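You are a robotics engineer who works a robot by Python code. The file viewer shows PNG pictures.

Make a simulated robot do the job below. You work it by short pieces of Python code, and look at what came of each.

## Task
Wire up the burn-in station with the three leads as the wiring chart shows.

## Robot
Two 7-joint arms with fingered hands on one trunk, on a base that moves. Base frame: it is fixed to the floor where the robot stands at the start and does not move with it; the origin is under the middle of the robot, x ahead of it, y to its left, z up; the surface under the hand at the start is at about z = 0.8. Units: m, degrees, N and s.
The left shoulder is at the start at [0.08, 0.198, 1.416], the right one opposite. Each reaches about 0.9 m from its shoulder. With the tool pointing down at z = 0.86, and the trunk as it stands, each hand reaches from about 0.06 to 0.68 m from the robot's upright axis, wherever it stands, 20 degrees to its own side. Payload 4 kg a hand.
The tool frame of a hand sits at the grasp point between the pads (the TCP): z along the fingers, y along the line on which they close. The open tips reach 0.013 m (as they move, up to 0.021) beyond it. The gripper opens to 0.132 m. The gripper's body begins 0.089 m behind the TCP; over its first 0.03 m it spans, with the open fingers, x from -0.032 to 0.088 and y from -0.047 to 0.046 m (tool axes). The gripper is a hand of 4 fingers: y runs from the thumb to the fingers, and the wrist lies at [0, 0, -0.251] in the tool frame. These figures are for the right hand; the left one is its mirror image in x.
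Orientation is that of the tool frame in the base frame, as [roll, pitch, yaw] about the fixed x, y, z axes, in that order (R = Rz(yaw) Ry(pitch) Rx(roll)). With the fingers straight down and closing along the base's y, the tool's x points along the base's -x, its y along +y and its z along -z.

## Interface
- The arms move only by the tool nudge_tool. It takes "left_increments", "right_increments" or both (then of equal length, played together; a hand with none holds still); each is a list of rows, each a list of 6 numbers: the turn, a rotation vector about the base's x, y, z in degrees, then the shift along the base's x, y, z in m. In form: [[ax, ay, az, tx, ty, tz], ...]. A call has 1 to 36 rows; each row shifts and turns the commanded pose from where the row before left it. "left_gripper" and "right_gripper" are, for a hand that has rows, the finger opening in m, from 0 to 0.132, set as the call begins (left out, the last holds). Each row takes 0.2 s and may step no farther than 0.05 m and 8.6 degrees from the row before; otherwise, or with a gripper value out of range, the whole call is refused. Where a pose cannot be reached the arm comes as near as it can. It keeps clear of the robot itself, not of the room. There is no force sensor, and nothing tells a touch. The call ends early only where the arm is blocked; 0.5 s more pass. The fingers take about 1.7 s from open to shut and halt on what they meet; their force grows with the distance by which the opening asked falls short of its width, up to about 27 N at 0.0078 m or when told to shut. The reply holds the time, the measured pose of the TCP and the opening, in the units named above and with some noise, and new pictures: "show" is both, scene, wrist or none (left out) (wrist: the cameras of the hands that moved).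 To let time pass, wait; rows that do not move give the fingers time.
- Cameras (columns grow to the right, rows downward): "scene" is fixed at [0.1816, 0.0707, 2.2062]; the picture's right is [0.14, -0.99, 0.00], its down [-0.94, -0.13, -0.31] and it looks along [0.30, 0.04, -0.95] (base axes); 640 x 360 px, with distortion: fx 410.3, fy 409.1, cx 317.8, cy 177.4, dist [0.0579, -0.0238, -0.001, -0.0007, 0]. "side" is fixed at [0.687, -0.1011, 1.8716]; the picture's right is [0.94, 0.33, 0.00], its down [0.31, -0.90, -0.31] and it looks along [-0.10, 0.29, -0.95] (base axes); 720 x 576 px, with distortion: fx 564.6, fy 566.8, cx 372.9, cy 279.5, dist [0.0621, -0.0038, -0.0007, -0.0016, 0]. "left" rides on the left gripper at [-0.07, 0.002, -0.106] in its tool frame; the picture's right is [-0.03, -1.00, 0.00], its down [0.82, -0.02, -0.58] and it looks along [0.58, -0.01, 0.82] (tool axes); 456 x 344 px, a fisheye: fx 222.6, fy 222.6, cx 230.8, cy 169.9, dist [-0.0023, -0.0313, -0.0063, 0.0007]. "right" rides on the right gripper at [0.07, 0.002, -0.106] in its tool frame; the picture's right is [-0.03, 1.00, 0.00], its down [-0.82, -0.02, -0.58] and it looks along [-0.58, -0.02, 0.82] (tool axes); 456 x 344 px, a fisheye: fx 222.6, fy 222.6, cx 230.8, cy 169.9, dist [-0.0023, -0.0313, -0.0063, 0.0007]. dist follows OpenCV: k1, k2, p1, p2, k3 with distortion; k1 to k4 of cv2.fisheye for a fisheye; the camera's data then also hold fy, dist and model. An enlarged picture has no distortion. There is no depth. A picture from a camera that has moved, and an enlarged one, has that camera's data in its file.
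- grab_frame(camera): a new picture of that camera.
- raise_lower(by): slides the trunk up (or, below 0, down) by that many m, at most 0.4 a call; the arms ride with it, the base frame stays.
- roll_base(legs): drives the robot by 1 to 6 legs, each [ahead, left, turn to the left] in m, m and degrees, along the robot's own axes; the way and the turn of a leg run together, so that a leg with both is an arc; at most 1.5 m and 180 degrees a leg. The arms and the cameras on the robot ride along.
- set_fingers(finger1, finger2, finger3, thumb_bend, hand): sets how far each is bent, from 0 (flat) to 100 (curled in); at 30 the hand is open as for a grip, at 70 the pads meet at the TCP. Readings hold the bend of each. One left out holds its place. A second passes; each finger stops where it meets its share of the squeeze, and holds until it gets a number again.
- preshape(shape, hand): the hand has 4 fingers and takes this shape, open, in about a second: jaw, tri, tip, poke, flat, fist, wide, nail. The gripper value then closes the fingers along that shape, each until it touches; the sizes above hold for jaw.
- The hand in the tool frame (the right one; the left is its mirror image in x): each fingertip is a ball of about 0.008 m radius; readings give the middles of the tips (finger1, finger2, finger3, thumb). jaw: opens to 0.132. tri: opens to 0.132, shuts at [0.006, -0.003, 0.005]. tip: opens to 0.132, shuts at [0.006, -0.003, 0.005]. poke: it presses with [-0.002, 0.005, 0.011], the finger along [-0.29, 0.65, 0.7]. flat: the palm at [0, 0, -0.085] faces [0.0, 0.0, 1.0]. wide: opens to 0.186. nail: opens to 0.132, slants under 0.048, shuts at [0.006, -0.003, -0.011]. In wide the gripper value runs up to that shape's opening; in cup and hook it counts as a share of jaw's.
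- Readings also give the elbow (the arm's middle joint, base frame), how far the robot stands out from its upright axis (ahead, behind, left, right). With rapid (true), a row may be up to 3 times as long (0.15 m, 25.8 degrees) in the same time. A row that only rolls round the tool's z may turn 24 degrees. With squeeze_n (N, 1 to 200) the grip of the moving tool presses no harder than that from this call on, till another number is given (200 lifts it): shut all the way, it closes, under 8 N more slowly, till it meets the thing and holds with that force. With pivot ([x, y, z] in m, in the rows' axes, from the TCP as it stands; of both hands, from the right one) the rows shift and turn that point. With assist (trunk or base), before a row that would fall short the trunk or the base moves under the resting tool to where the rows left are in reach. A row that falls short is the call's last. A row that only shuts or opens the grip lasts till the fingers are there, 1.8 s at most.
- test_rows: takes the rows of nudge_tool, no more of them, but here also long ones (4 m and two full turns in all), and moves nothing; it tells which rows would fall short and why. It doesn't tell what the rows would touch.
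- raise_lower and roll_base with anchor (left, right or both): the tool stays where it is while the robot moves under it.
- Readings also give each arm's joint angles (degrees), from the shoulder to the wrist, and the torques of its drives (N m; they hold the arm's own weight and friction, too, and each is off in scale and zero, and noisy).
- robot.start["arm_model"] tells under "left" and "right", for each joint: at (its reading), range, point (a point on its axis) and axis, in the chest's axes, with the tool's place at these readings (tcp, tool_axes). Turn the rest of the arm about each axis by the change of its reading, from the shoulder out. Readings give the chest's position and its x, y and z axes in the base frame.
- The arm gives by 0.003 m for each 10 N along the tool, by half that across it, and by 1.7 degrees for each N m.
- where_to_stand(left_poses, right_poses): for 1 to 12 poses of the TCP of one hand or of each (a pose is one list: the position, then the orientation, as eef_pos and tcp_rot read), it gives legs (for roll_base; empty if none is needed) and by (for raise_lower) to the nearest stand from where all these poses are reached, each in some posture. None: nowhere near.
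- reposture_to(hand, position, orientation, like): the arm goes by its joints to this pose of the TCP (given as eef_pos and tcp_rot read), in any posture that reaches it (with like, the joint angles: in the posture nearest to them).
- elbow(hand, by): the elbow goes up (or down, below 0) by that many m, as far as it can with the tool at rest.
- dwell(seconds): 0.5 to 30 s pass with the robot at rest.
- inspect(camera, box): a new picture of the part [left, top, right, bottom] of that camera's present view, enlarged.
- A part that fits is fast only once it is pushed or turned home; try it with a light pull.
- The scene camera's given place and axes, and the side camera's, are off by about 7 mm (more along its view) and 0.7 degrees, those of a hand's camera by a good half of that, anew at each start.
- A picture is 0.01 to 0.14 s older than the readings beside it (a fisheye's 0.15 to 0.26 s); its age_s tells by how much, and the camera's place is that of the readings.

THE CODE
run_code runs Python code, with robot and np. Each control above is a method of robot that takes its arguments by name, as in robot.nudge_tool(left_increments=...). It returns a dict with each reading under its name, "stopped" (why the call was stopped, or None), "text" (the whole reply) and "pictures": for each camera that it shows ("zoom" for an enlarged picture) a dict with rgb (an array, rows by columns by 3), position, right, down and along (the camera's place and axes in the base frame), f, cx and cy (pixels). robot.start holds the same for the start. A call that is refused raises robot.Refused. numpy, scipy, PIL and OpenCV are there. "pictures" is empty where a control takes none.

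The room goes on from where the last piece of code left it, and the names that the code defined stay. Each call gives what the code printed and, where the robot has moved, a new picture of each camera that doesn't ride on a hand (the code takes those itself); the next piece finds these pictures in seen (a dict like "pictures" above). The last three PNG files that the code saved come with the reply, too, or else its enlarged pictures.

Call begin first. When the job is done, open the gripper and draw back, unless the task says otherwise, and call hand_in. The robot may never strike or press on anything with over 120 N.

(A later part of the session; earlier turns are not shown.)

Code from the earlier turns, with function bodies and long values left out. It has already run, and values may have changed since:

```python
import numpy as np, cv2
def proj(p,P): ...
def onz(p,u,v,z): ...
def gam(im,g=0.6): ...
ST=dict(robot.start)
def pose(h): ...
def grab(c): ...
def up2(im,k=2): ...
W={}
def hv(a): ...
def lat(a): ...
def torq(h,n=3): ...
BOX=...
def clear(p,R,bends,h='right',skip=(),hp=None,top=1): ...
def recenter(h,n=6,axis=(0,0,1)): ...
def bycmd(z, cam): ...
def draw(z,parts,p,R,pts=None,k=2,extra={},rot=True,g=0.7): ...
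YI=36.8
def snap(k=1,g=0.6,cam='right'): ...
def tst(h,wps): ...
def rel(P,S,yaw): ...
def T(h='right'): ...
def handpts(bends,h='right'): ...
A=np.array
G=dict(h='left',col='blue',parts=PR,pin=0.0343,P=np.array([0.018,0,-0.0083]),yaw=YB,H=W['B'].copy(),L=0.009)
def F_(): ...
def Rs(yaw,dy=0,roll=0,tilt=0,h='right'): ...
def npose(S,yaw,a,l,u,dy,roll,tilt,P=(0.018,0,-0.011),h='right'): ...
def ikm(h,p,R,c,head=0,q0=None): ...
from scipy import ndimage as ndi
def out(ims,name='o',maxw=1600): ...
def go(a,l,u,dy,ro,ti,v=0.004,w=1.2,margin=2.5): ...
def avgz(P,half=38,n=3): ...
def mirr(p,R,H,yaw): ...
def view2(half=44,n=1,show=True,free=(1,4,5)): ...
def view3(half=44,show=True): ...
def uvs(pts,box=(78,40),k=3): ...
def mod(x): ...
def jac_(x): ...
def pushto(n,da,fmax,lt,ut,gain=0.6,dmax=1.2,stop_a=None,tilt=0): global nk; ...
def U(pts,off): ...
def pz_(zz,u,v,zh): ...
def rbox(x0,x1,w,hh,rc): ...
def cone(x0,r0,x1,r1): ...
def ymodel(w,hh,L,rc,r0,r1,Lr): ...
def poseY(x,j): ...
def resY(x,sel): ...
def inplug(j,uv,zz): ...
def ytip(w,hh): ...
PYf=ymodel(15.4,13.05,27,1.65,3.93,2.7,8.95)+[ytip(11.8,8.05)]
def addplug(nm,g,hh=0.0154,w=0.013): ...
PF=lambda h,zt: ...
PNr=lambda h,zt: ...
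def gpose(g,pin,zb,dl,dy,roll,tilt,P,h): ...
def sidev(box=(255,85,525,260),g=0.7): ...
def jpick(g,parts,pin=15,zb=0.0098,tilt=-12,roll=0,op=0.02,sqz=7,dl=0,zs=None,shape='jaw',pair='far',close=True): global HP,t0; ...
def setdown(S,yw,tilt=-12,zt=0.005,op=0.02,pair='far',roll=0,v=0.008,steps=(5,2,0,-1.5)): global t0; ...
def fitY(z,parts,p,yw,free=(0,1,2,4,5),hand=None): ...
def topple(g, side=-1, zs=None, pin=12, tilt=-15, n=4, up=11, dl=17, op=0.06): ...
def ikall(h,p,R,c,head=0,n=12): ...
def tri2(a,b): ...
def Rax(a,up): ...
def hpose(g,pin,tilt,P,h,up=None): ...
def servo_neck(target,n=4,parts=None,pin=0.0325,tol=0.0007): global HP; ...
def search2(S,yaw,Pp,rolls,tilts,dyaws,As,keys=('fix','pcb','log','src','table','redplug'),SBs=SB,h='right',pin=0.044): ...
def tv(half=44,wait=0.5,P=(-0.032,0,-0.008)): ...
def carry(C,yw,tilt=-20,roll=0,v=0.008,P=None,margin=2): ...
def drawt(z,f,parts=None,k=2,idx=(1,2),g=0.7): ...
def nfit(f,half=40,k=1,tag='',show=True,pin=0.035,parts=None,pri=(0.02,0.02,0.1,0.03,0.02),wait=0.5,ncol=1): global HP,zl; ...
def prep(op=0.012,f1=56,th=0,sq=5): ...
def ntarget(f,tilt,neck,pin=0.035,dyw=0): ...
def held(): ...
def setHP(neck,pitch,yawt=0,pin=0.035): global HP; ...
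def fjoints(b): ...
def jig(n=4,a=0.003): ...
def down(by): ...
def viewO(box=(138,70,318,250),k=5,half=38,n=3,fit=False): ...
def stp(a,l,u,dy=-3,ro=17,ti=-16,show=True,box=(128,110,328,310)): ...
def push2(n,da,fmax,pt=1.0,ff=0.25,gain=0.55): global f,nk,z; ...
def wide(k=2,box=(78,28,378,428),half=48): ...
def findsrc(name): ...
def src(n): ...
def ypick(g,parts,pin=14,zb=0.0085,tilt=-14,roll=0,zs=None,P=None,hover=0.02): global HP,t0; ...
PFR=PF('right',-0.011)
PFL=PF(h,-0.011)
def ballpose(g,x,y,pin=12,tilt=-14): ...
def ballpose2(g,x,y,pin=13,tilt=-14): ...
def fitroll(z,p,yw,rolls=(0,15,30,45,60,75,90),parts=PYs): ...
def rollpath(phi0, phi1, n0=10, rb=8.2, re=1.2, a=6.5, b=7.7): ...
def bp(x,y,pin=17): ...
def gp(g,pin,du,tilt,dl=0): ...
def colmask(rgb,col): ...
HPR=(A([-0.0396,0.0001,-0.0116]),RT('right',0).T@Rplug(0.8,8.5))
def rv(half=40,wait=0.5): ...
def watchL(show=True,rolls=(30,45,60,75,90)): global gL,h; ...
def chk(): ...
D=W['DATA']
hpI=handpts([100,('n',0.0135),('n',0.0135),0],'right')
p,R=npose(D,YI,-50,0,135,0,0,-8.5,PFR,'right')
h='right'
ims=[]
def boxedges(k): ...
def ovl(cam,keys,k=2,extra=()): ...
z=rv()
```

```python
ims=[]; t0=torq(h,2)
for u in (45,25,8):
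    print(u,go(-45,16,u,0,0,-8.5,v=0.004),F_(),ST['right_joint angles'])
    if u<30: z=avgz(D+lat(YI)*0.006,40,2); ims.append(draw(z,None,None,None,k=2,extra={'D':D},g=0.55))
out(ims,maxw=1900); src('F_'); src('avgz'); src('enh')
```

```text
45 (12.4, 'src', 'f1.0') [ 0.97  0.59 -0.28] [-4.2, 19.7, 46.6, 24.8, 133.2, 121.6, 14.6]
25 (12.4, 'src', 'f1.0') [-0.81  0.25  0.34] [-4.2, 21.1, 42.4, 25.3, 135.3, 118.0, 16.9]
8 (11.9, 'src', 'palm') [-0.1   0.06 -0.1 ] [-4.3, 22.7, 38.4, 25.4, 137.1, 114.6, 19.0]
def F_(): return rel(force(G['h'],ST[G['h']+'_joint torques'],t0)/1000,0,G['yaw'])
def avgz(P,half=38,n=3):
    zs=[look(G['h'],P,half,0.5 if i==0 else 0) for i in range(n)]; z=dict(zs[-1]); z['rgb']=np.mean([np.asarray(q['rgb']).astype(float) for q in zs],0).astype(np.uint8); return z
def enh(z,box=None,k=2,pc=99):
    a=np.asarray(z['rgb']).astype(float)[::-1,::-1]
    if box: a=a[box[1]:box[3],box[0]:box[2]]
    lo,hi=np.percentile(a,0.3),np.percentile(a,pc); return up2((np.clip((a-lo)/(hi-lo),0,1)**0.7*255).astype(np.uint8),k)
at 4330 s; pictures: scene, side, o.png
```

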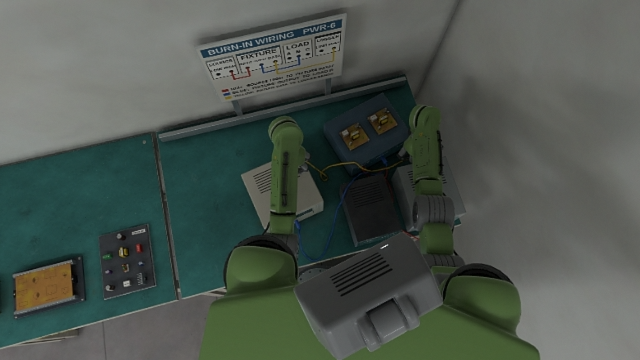

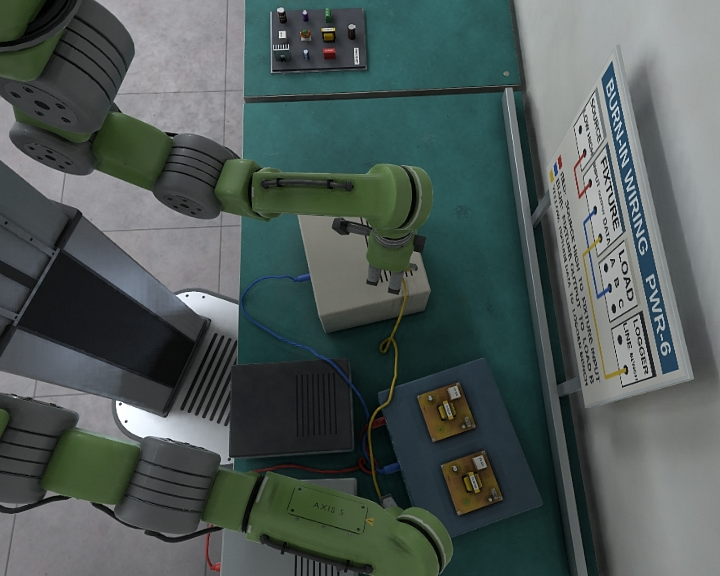

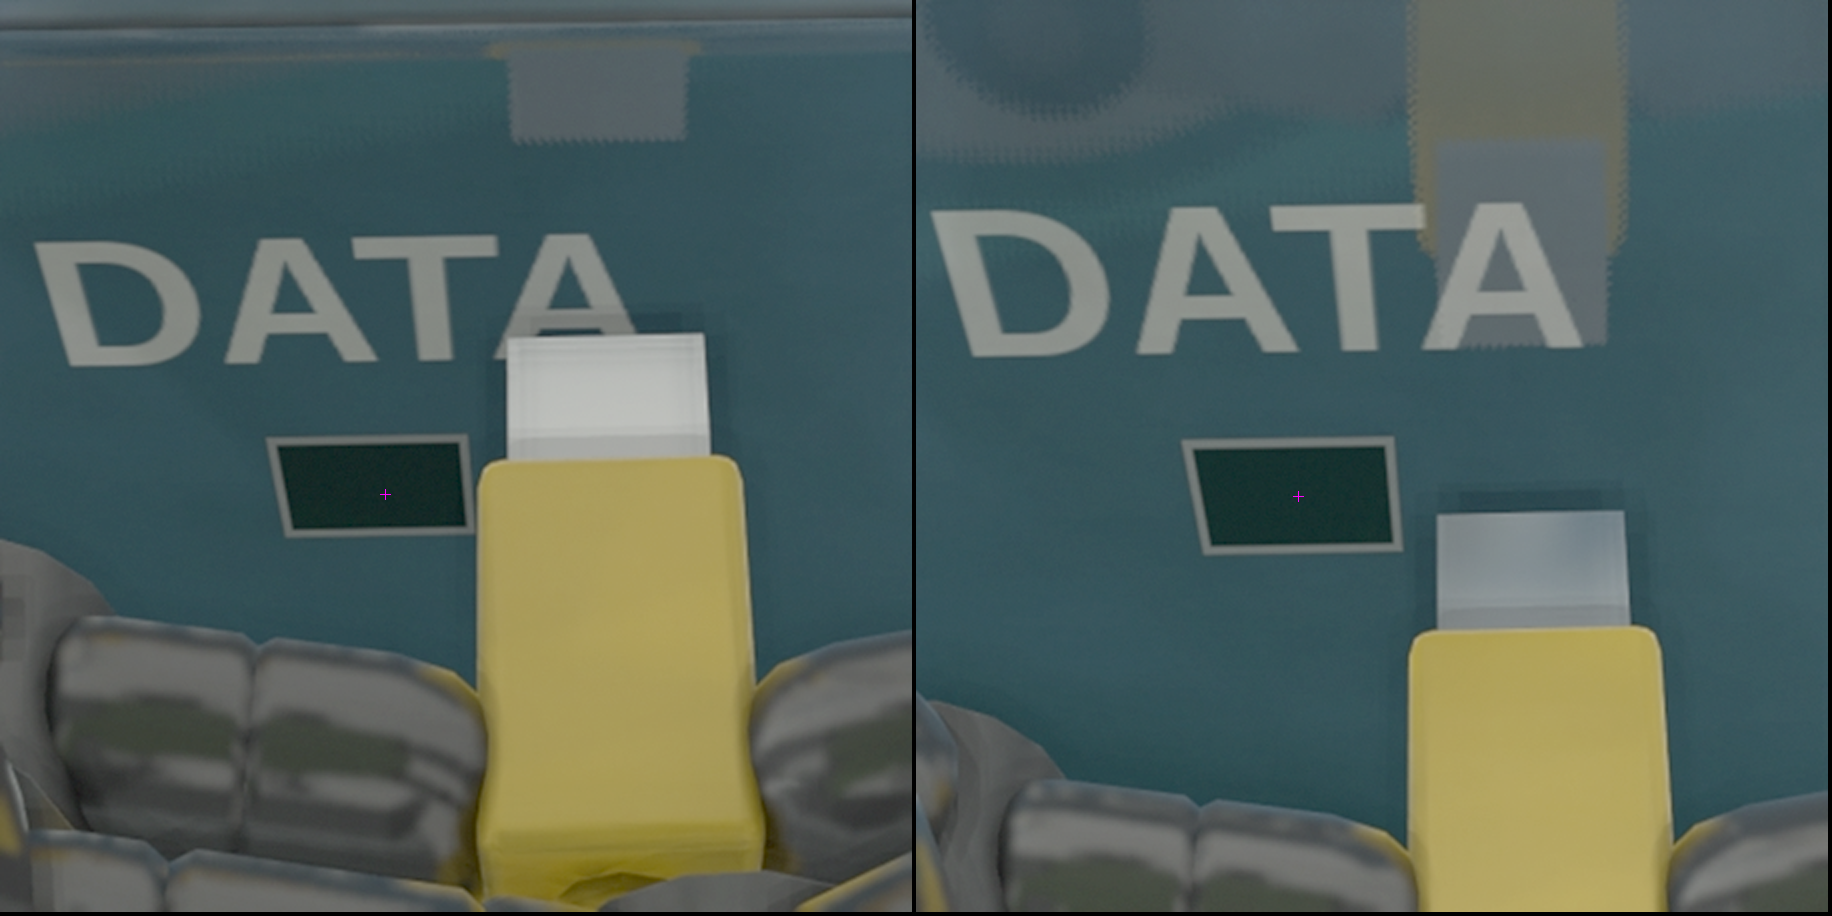

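```python
ims=[]
def rect(z,H,yaw,lr=(-20,28),ur=(-16,26),s=16,a=0.0):
    L=np.arange(lr[0],lr[1],1/s); U=np.arange(ur[1],ur[0],-1/s); LL,UU=np.meshgrid(L,U)
    P=H+hv(yaw)*a*0.001+LL.reshape(-1,1)*lat(yaw)*0.001+UU.reshape(-1,1)*A([0,0,0.001]); uv=proj(z,P).astype(np.float32)
    im=cv2.remap(np.asarray(z['rgb']),uv[:,0].reshape(LL.shape),uv[:,1].reshape(LL.shape),cv2.INTER_CUBIC); return im,L,U
def edge1(prof,X,x0,w,sign=0):
    g=np.gradient(ndi.gaussian_filter1d(prof,1.5,axis=0),X,axis=0); g=np.linalg.norm(g,axis=1) if sign==0 else g.sum(1)*sign
    m=np.abs(X-x0)<w; gi=np.where(m,g,-1e9); i=gi.argmax(); ww=np.clip(g-0.6*g[i],0,None)*(np.abs(X-X[i])<0.5); return float((ww*X).sum()/ww.sum()),float(g[i])
def hedge(R_,l0,l1,u0,w,sign=0): im,L,U=R_; return edge1(im[:,(L>l0)&(L<l1)].astype(float).mean(1),U,u0,w,sign)[0]
def vedge(R_,u0,u1,l0,w,sign=0): im,L,U=R_; return edge1(im[(U>u0)&(U<u1)].astype(float).mean(0),L,l0,w,sign)[0]
def showrect(R_,hl=(),vl=(),g=0.55,grid=True):
    im,L,U=R_; im=gam(im,g).copy(); s=1/(L[1]-L[0])
    for l in range(int(L[0]),int(L[-1])+1):
        x=int((l-L[0])*s); cv2.line(im,(x,0),(x,14 if l%5==0 else 5),(255,255,255),1)
        if l%5==0: cv2.putText(im,str(l),(x+2,26),0,0.4,(255,255,255),1)
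    for u in range(int(U[-1]),int(U[0])+1):
        y=int((U[0]-u)*s); cv2.line(im,(0,y),(14 if u%5==0 else 5,y),(255,255,255),1)
        if u%5==0: cv2.putText(im,str(u),(16,y+4),0,0.4,(255,255,255),1)
    for u,l0,l1 in hl: cv2.line(im,(int((l0-L[0])*s),int((U[0]-u)*s)),(int((l1-L[0])*s),int((U[0]-u)*s)),(255,0,255),1)
    for l,u0,u1 in vl: cv2.line(im,(int((l-L[0])*s),int((U[0]-u0)*s)),(int((l-L[0])*s),int((U[0]-u1)*s)),(255,0,255),1)
    return im
z=avgz(D+lat(YI)*0.006,40,3); R_=rect(z,D,YI)
top=[hedge(R_,a,a+3,4.3,1.6,1) for a in (-5.5,2)]; bot=[hedge(R_,a,a+3,-4.3,1.6,-1) for a in (-5.5,2)]
lf=[vedge(R_,a,a+2.5,-7.3,1.6,-1) for a in (-3,1.5)]; rt=[vedge(R_,a,a+2.5,5.7,1.2,1) for a in (-3,1.5)]
print(np.round([top,bot,lf,rt],2))
ims.append(showrect(R_)); out(ims); print(rel(z['position'],D,YI))
```

```text
[[ 4.37  4.39]
 [-4.66 -4.65]
 [-6.83 -6.84]
 [ 6.32  6.31]]
[-114.71   14.34  111.44]
at 4330 s; pictures: scene, side, o.png
```

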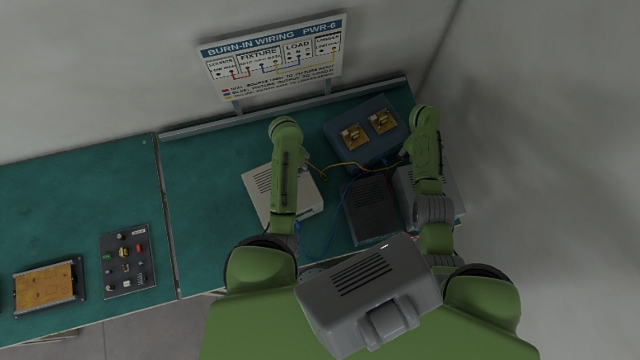

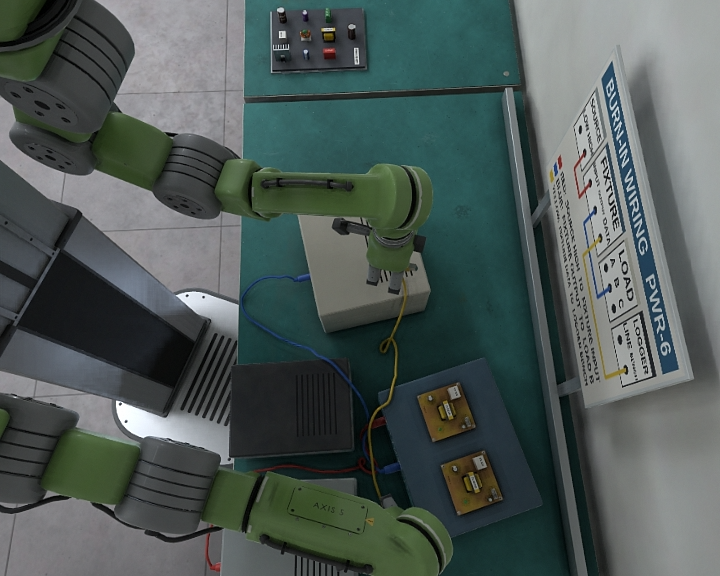

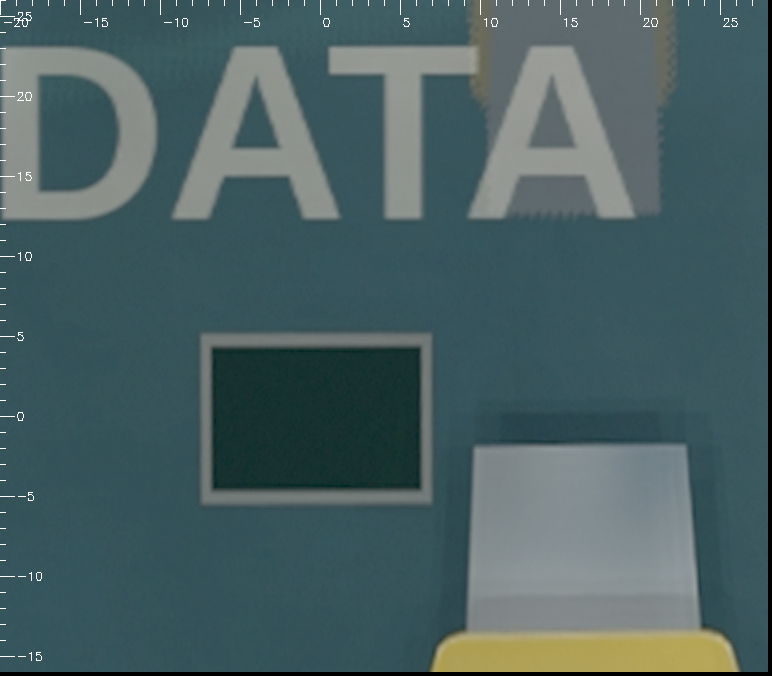

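```python
ims=[]
o=[vedge(R_,-3,3,-7.6,0.6,1),vedge(R_,-3,3,7.0,0.6,-1),hedge(R_,-5,5,5.2,0.6,-1),hedge(R_,-9,-7.8,12.4,1.0,1),vedge(R_,14,19,4.0,1,1),vedge(R_,14,19,6.4,1,-1)]; print(np.round(o,2))
Hc=D+lat(YI)*(-0.00026)+A([0,0,-0.00014]); G['H']=Hc
TREF=((o[4]+o[5])/2+0.26,hedge(R_,4.4,6.0,12.4,1.0,1)+0.14); print(TREF)
def regD(z):
    R_=rect(z,G['H'],YI,(-14,14),(-22,26),16)
    u=hedge(R_,TREF[0]-0.8,TREF[0]+0.8,TREF[1],2.5,1); l=(vedge(R_,u+2,u+7,TREF[0]-1.2,1.8,1)+vedge(R_,u+2,u+7,TREF[0]+1.2,1.8,-1))/2
    return l-TREF[0],u-TREF[1]
def ym(n=2,tag='',lr=(-14,14),ur=(-24,20),s=14):
    z=avgz(G['H']-hv(YI)*0.004,38,n); dl,du=regD(z); Hn=G['H']+lat(YI)*dl*0.001+A([0,0,du*0.001]); R_=rect(z,Hn,YI,lr,ur,s)
    print(tag,G['cur'][:3],'socket seen at l %.2f u %.2f'%(dl,du),'F',F_(),'meas',np.round(rel(pose(h)[0]+pose(h)[1]@G['P'],G['H'],YI),1),[t[1:] for t in T(h)[1:3]])
    ims.append(showrect(R_,vl=[(0,-24,-20),(0,17,20)],hl=[(0,-14,-9),(0,9,14)])); return z,R_
print(go(-43,0,6,0,0,-8.5,v=0.003)); print(go(-41,0,1.9,0,0,-8.5,v=0.002))
z,R_=ym(); chk(); out(ims)
```

```text
[-7.46  6.94  5.18 12.36  4.04  6.28]
(5.420866340502621, 12.510711757800387)
(8.5, 'src', 'palm')
(8.5, 'src', 'palm')
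 [-41, 0, 1.9] socket seen at l 0.05 u 0.62 F [ 0.3   0.34 -0.9 ] meas [-41.   -0.9   1.9] [[13.5, -11.9], [-13.4, -12.0]]
at 4336 s; pictures: scene, side, o.png
```

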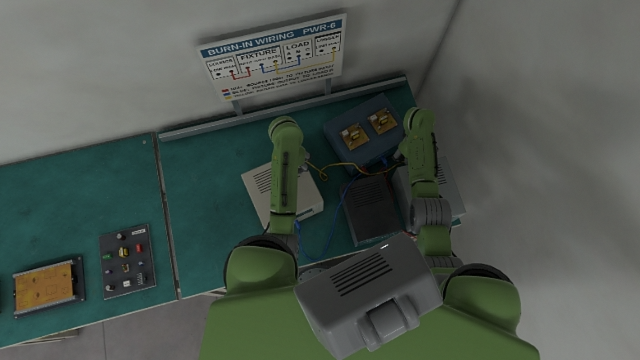

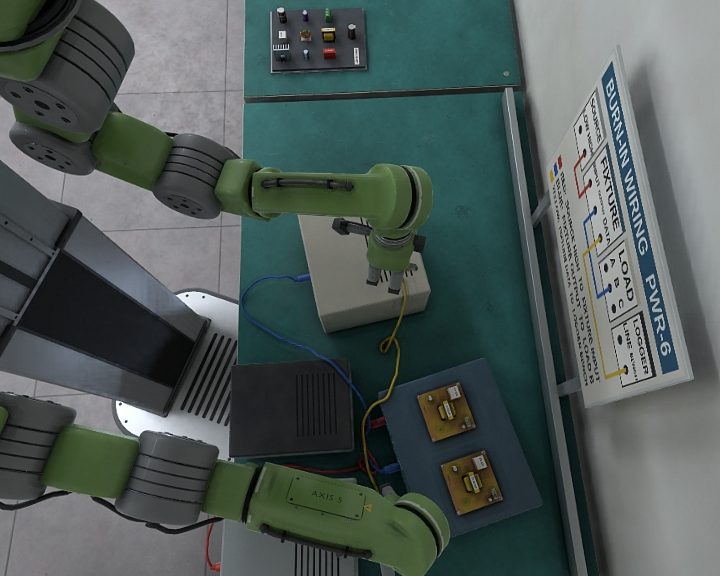

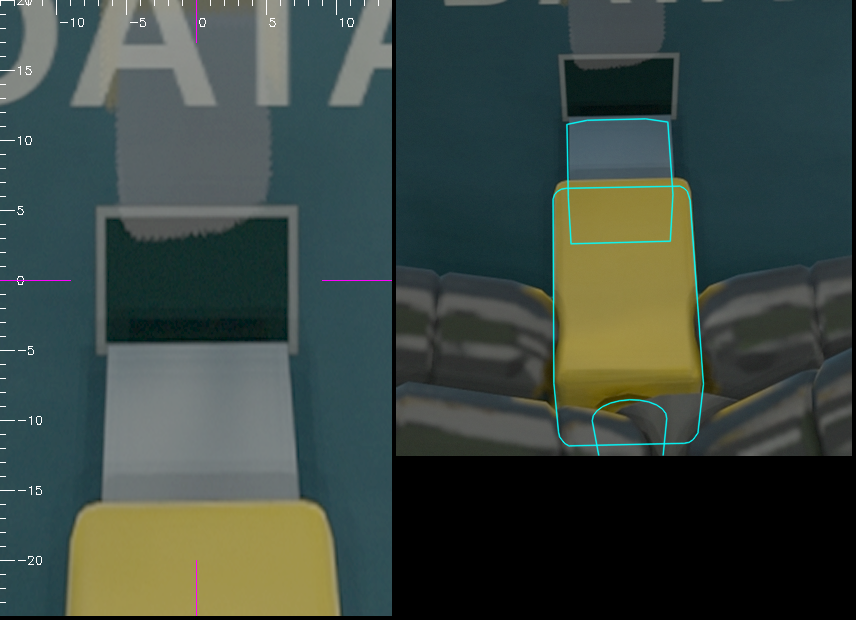

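```python
ims=[]; t0=torq(h,2)
for a in (-38,-36,-34.5,-33):
    go(a,0,2.3,0,0,-8.5,v=0.001,margin=2); z,R_=ym()
    if F_()[0]>5: break
out(ims,maxw=1700)
```

```text
[-38, 0, 2.3] socket seen at l -0.12 u 0.57 F [-0.14  0.14  0.31] meas [-38.3  -0.7   1.6] [[13.5, -11.9], [-13.4, -12.0]]
 [-36, 0, 2.3] socket seen at l 0.78 u -1.16 F [-0.08  0.1   0.18] meas [-34.8  -2.4   1.8] [[13.5, -11.9], [-13.4, -12.0]]
 [-34.5, 0, 2.3] socket seen at l 0.61 u -0.30 F [ 0.47  0.3  -0.19] meas [-34.3  -2.2   2. ] [[13.5, -11.9], [-13.4, -12.0]]
 [-33, 0, 2.3] socket seen at l 0.09 u -0.12 F [0.38 0.21 0.1 ] meas [-32.3  -0.9   1.9] [[13.5, -11.9], [-13.4, -12.0]]
at 4346 s; pictures: scene, side, o.png
```

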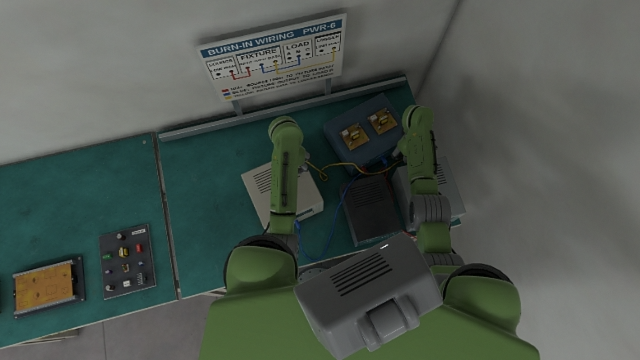

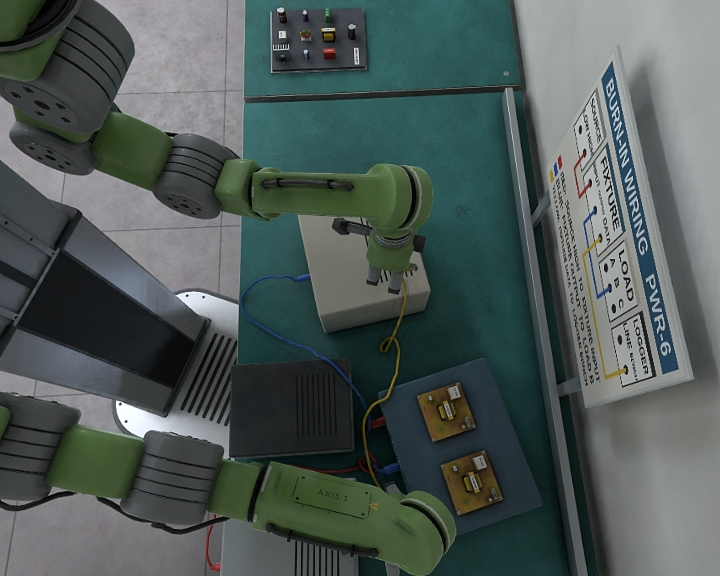

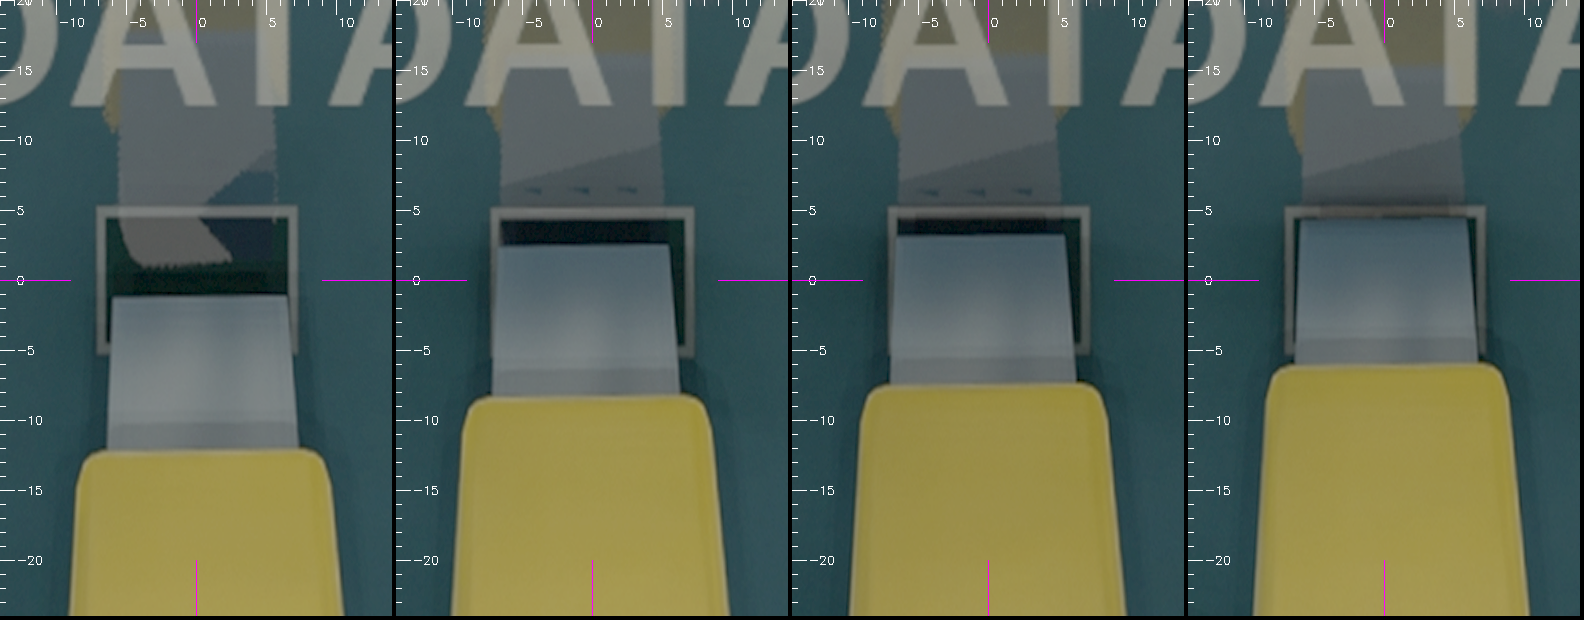

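```python
ims=[]
for a in (-31.5,-30,-28.5,-27):
    go(a,0,2.2,0,0,-8.5,v=0.001,margin=2); z,R_=ym(ur=(-24,14))
    if F_()[0]>8: break
chk(); out(ims,maxw=1700)
```

```text
[-31.5, 0, 2.2] socket seen at l -0.20 u 0.43 F [0.49 0.44 0.53] meas [-30.6  -0.2   1.7] [[13.5, -11.9], [-13.4, -12.0]]
 [-30, 0, 2.2] socket seen at l -0.20 u 1.37 F [3.07 0.46 0.38] meas [-30.   -0.3   1.5] [[13.3, -11.2], [-13.4, -12.0]]
 [-28.5, 0, 2.2] socket seen at l -0.24 u 2.12 F [ 4.65 -0.11  0.27] meas [-28.8  -0.2   1.6] [[13.3, -11.2], [-13.4, -12.0]]
 [-27, 0, 2.2] socket seen at l -0.33 u 1.71 F [2.42 0.7  0.65] meas [-27.6   0.4   1.8] [[13.3, -11.2], [-13.4, -12.0]]
at 4355 s; pictures: scene, side, o.png
```

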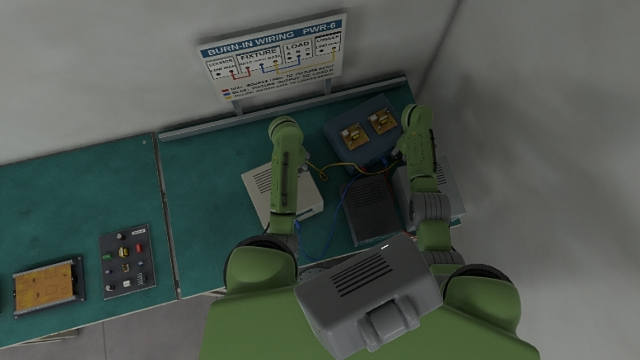

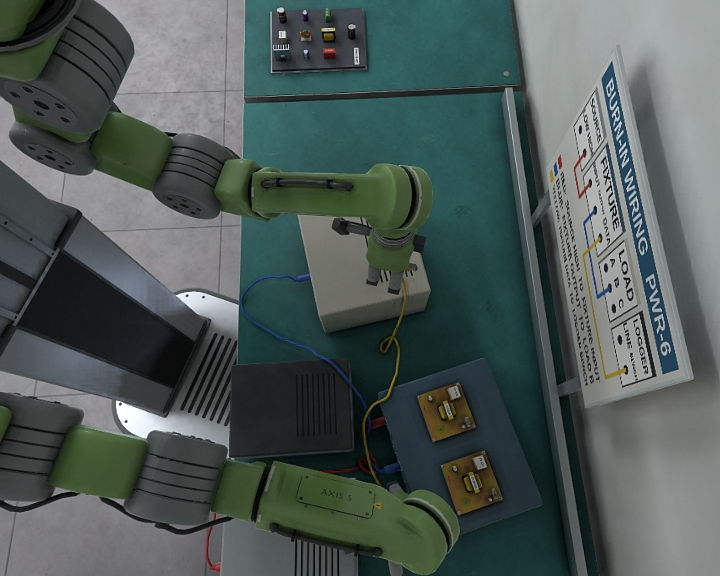

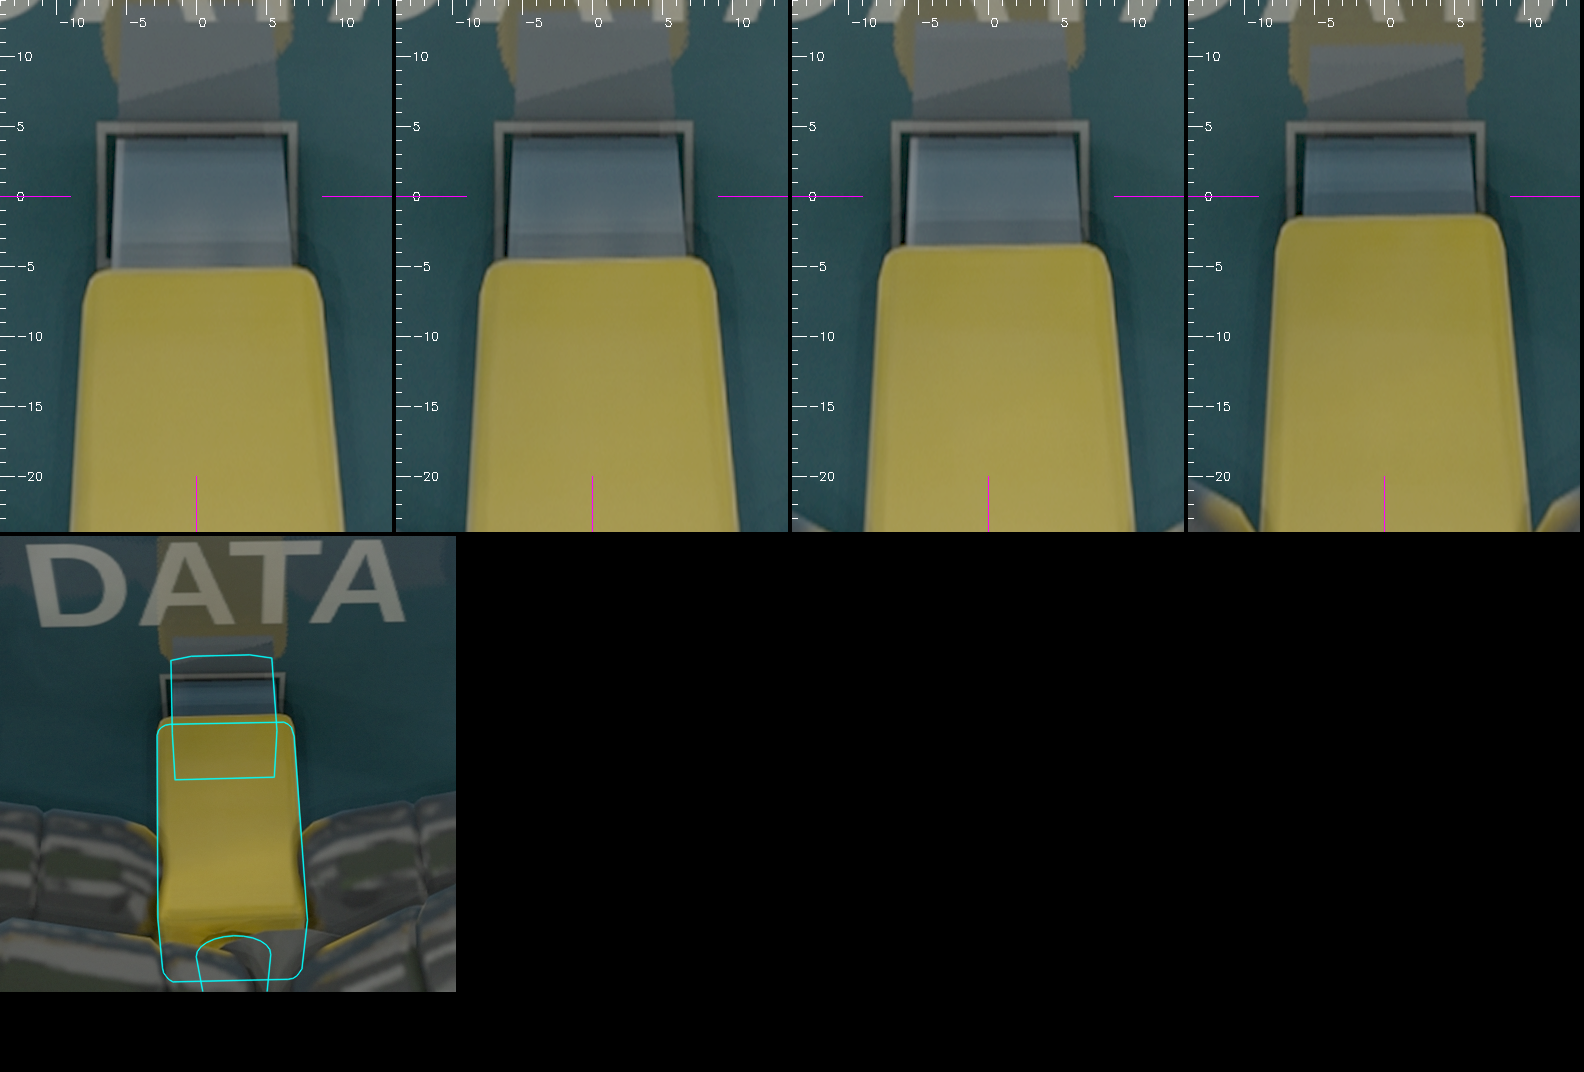

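```python
ims=[]
for a,ti in ((-25.5,-8.2),(-24,-7.9),(-22.5,-7.6),(-21,-7.3)):
    print(go(a,-0.2,2.2,0,0,ti,v=0.001,margin=0)); z,R_=ym(ur=(-24,14))
    if F_()[0]>11: break
chk(); out(ims,maxw=1700)
```

```text
(8.9, 'fix', 'f2.0')
 [-25.5, -0.2, 2.2] socket seen at l -0.52 u 0.20 F [4.6 0.3 0.1] meas [-27.    0.3   1.6] [[13.3, -11.2], [-13.4, -12.0]]
(7.6, 'fix', 'f2.0')
 [-24, -0.2, 2.2] socket seen at l -0.46 u 0.85 F [ 7.82 -0.77  0.05] meas [-26.3  -1.    1.3] [[13.3, -11.2], [-13.4, -12.0]]
(6.3, 'fix', 'f2.0')
 [-22.5, -0.2, 2.2] socket seen at l -0.27 u -1.70 F [ 9.65 -0.26  0.17] meas [-25.9  -1.    1.5] [[13.3, -11.2], [-13.4, -12.0]]
(5.0, 'fix', 'f2.0')
 [-21, -0.2, 2.2] socket seen at l -0.16 u 1.61 F [ 8.93 -0.93  0.26] meas [-24.7  -0.2   2. ] [[11.9, -11.6], [-13.4, -12.0]]
at 4365 s; pictures: scene, side, o.png
```

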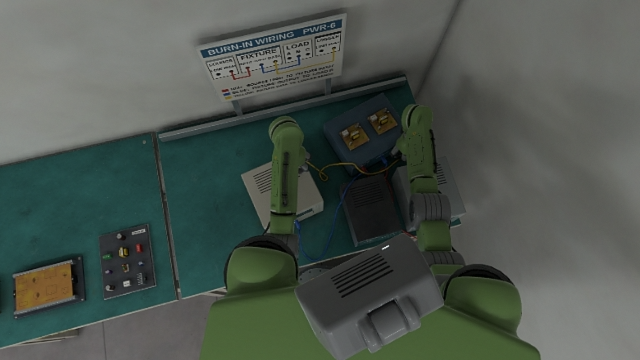

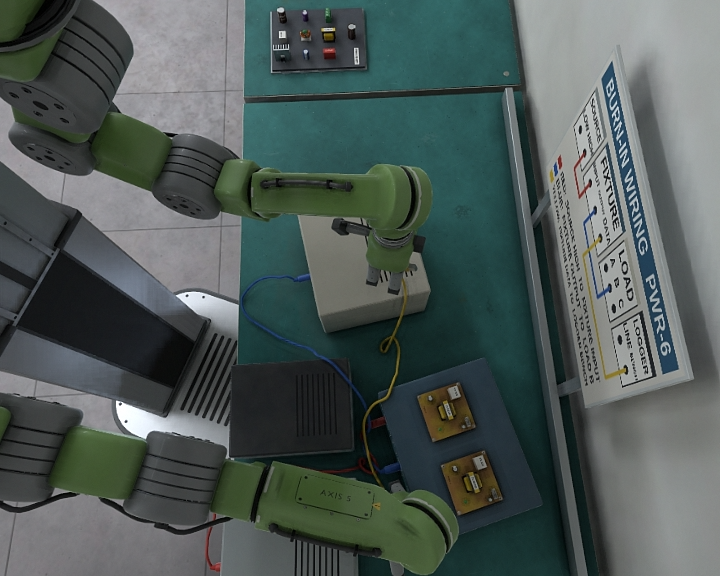

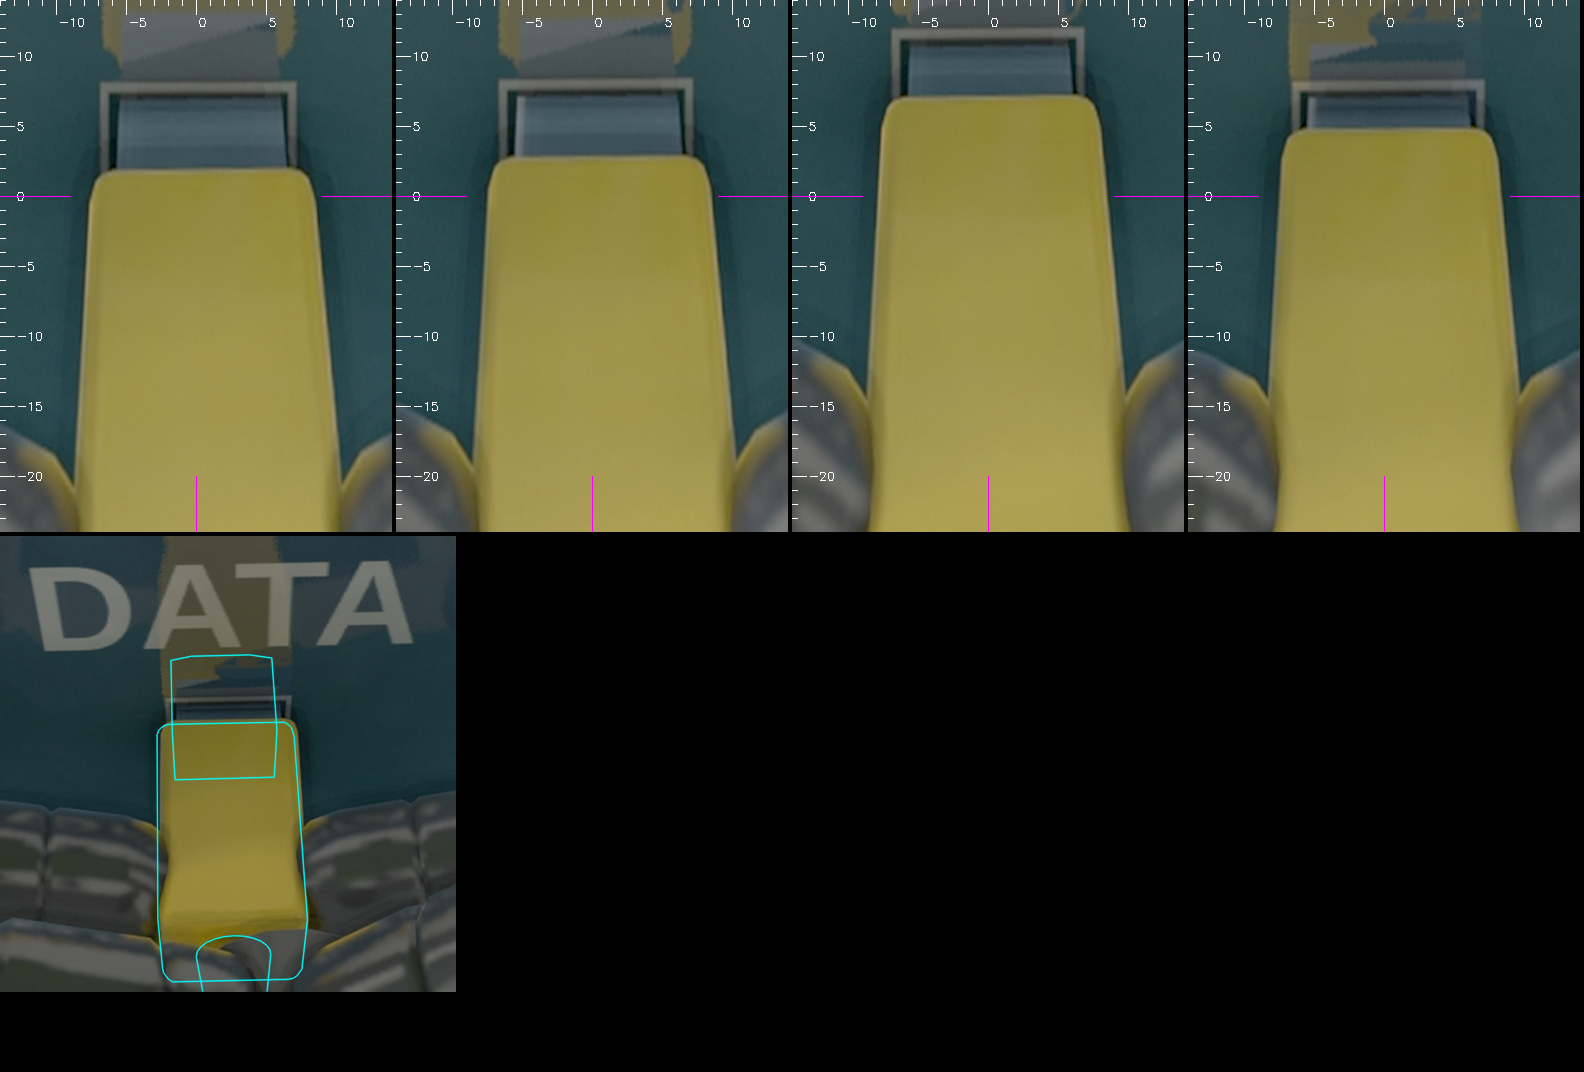

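```python
ims=[]
def regD(z):
    R_=rect(z,G['H'],YI,(-14,14),(-22,36),16); im,L,U=R_
    g=im.astype(float).sum(2); col_=g[:,(L>TREF[0]-0.7)&(L<TREF[0]+0.7)].mean(1); n=int(10.5*16)
    k=np.r_[-np.ones(32)*n/64,np.ones(n),-np.ones(32)*n/64]; sc=np.convolve(col_,k,'same'); sc[(U<13)|(U>28)]=-1e9; u0=U[sc.argmax()]-5.25
    u=hedge(R_,TREF[0]-0.8,TREF[0]+0.8,u0,1.0,1); l=(vedge(R_,u+2,u+7,TREF[0]-1.2,1.8,1)+vedge(R_,u+2,u+7,TREF[0]+1.2,1.8,-1))/2
    return l-TREF[0],u-TREF[1]
for a,ti in ((-19.5,-7.0),(-18,-6.8),(-16.5,-6.6)):
    print(go(a,-0.3,2.2,0,0,ti,v=0.001,margin=-3)); z,R_=ym(ur=(-24,14))
    if F_()[0]>16: break
chk(); out(ims,maxw=1700)
```

```text
(3.8, 'fix', 'f2.0')
 [-19.5, -0.3, 2.2] socket seen at l -0.69 u 4.56 F [9.54 0.04 1.25] meas [-22.8  -0.5   0.5] [[11.9, -11.6], [-13.4, -12.0]]
(2.4, 'fix', 'f2.0')
 [-18, -0.3, 2.2] socket seen at l -0.82 u 4.91 F [9.71 0.33 1.4 ] meas [-21.6  -0.8   2.2] [[11.9, -11.6], [-13.4, -12.0]]
(1.1, 'fix', 'f2.0')
 [-16.5, -0.3, 2.2] socket seen at l -0.80 u 4.89 F [ 9.8  -0.02  1.03] meas [-19.6  -0.5   1.7] [[11.9, -11.6], [-13.4, -12.0]]
at 4372 s; pictures: scene, side, o.png
```

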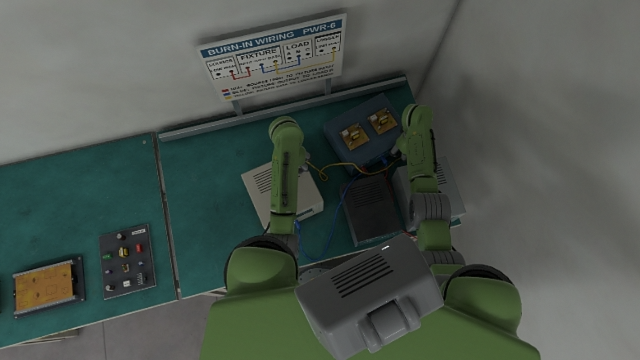

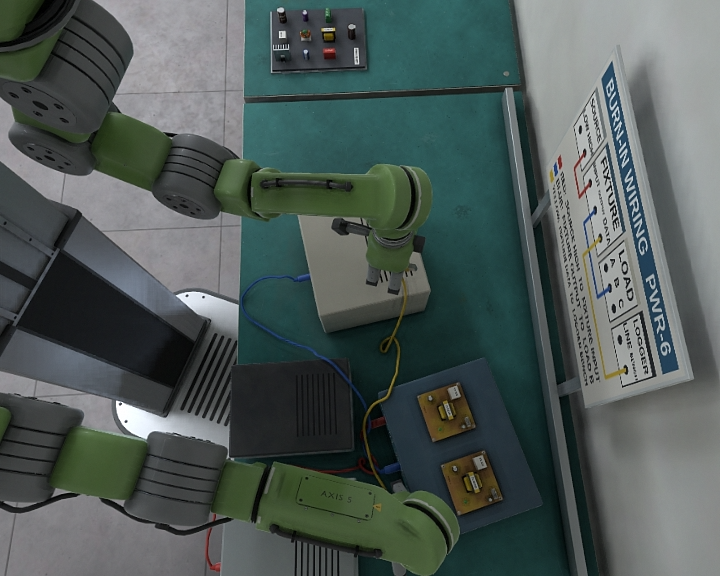

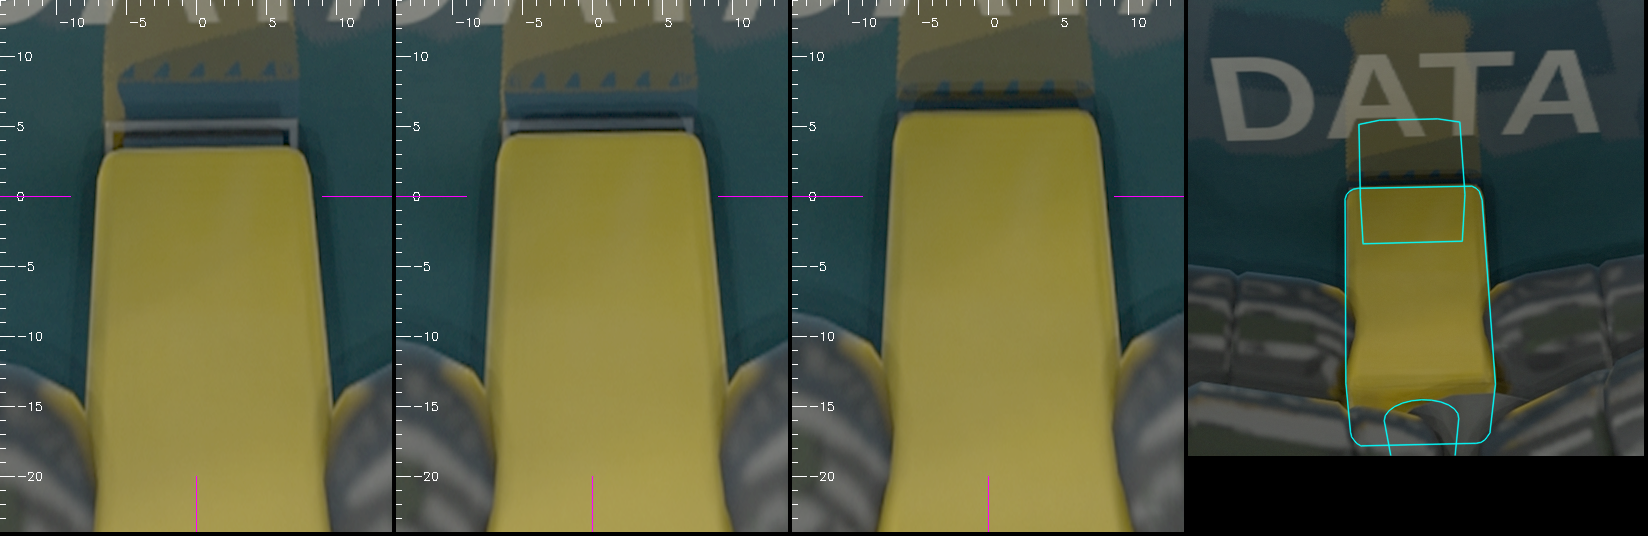

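```python
ims=[]
def front(R_): 
    im,L,U=R_; a=im[:,(L>-3)&(L<3)].astype(float).mean(1); y=np.minimum(a[:,0],a[:,1])-a[:,2]; y=y[:,None]; return round(edge1(y,U,3,6,-1)[0],2)
print(front(R_))
for a,ti in ((-15.3,-6.4),(-14.1,-6.2),(-12.9,-6.0)):
    print(go(a,-0.3,2.2,0,0,ti,v=0.001,margin=-6)); z,R_=ym(ur=(-24,14)); print('   front edge',front(R_))
    if F_()[0]>14.5: break
chk(); out(ims,maxw=1700)
```

```text
6.03
(0.0, 'fix', 'f2.0')
 [-15.3, -0.3, 2.2] socket seen at l -1.01 u 4.67 F [11.96  0.75  0.97] meas [-19.1  -0.3   1.4] [[11.9, -11.6], [-13.4, -12.0]]
   front edge 7.5
(-1.0, 'fix', 'f2.0')
 [-14.1, -0.3, 2.2] socket seen at l -1.08 u 2.55 F [14.39  0.8   0.36] meas [-20.8  -0.4   1.5] [[11.9, -11.6], [-13.4, -12.0]]
   front edge 0.95
(-2.1, 'fix', 'f2.0')
 [-12.9, -0.3, 2.2] socket seen at l -1.10 u 3.36 F [15.91 -0.06 -0.53] meas [-20.8  -0.6   1.4] [[11.9, -11.6], [-13.4, -12.0]]
   front edge 3.6
at 4376 s; pictures: scene, side, o.png
```

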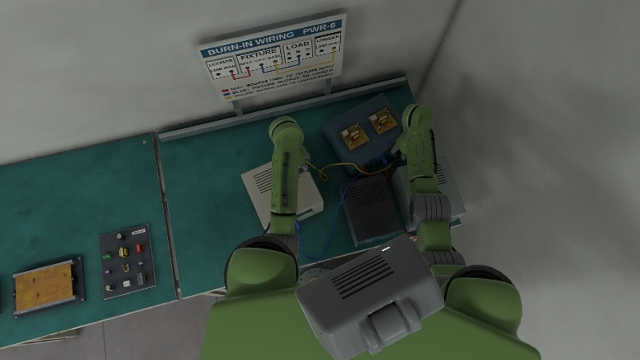

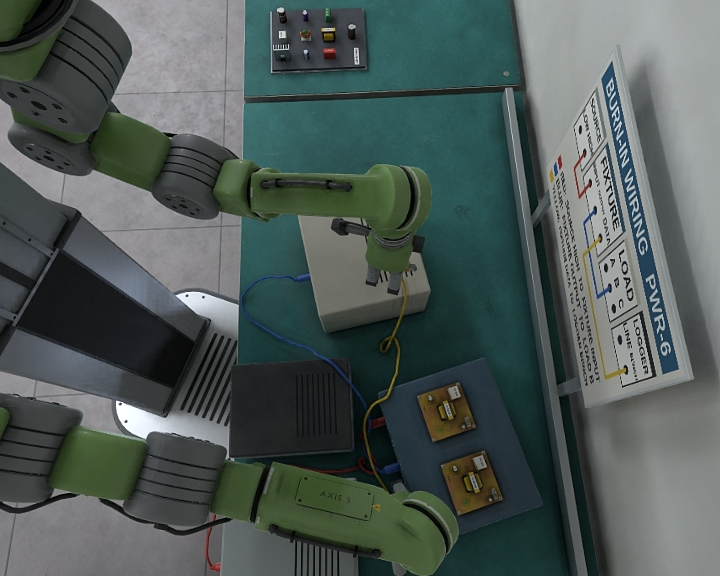

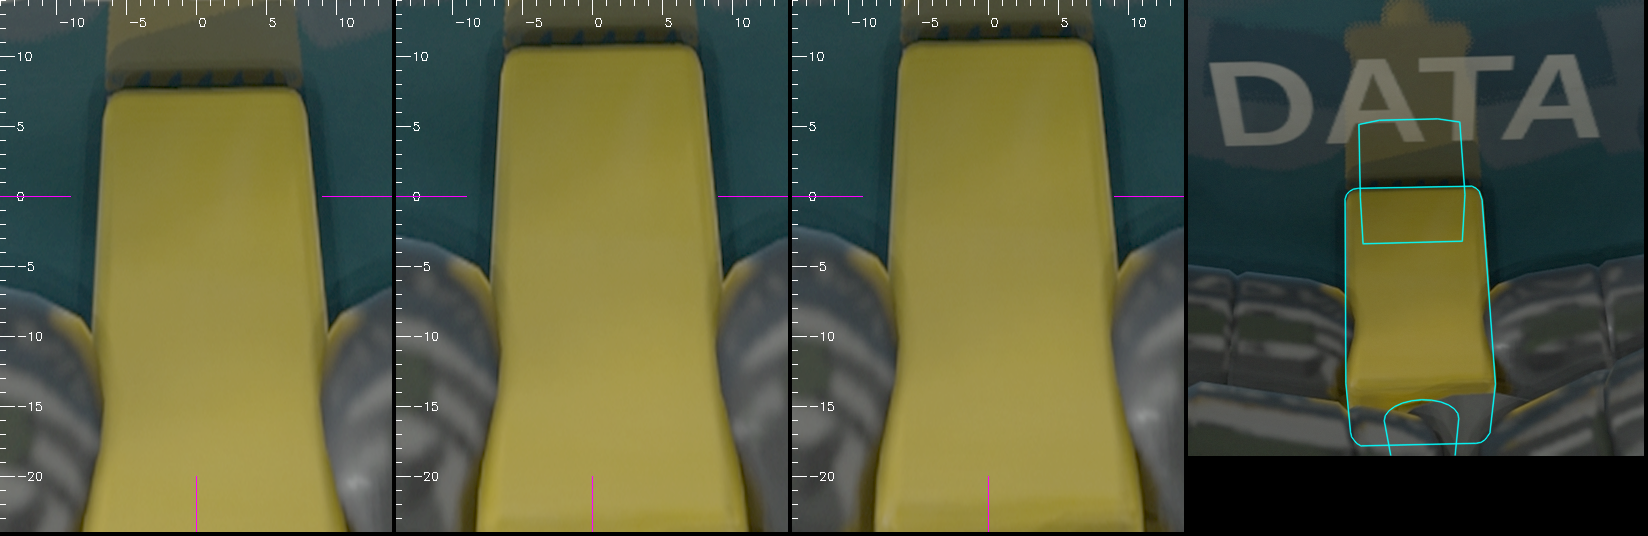

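```python
ims=[]
for a in (-17,-20.5,-22,-23.2,-20.8):
    go(a,-0.2,2.0,0,0,-6.0,v=0.001,margin=-6); z,R_=ym(ur=(-14,20)); print('   front edge',front(R_))
out(ims,maxw=2000)
```

```text
[-17, -0.2, 2.0] socket seen at l -0.55 u 3.80 F [8.9  0.16 1.6 ] meas [-20.8  -0.7   1.8] [[11.9, -11.6], [-13.4, -12.0]]
   front edge 5.98
 [-20.5, -0.2, 2.0] socket seen at l -0.10 u 0.20 F [-0.73 -0.33  1.59] meas [-20.6   0.3   3.3] [[11.9, -11.6], [-13.4, -12.0]]
   front edge 6.07
 [-22, -0.2, 2.0] socket seen at l -0.02 u -0.98 F [-3.85 -0.23  1.34] meas [-21.    0.2   3.4] [[11.9, -11.6], [-13.4, -12.0]]
   front edge 5.97
 [-23.2, -0.2, 2.0] socket seen at l 0.23 u -2.33 F [-4.88 -0.36  2.13] meas [-21.   -0.6   2.1] [[11.9, -11.6], [-13.4, -12.0]]
   front edge 6.0
 [-20.8, -0.2, 2.0] socket seen at l 0.05 u 0.20 F [ 1.16 -0.18  0.18] meas [-20.9  -0.6   1.7] [[11.9, -11.6], [-13.4, -12.0]]
   front edge 5.92
at 4387 s; pictures: scene, side, o.png
```

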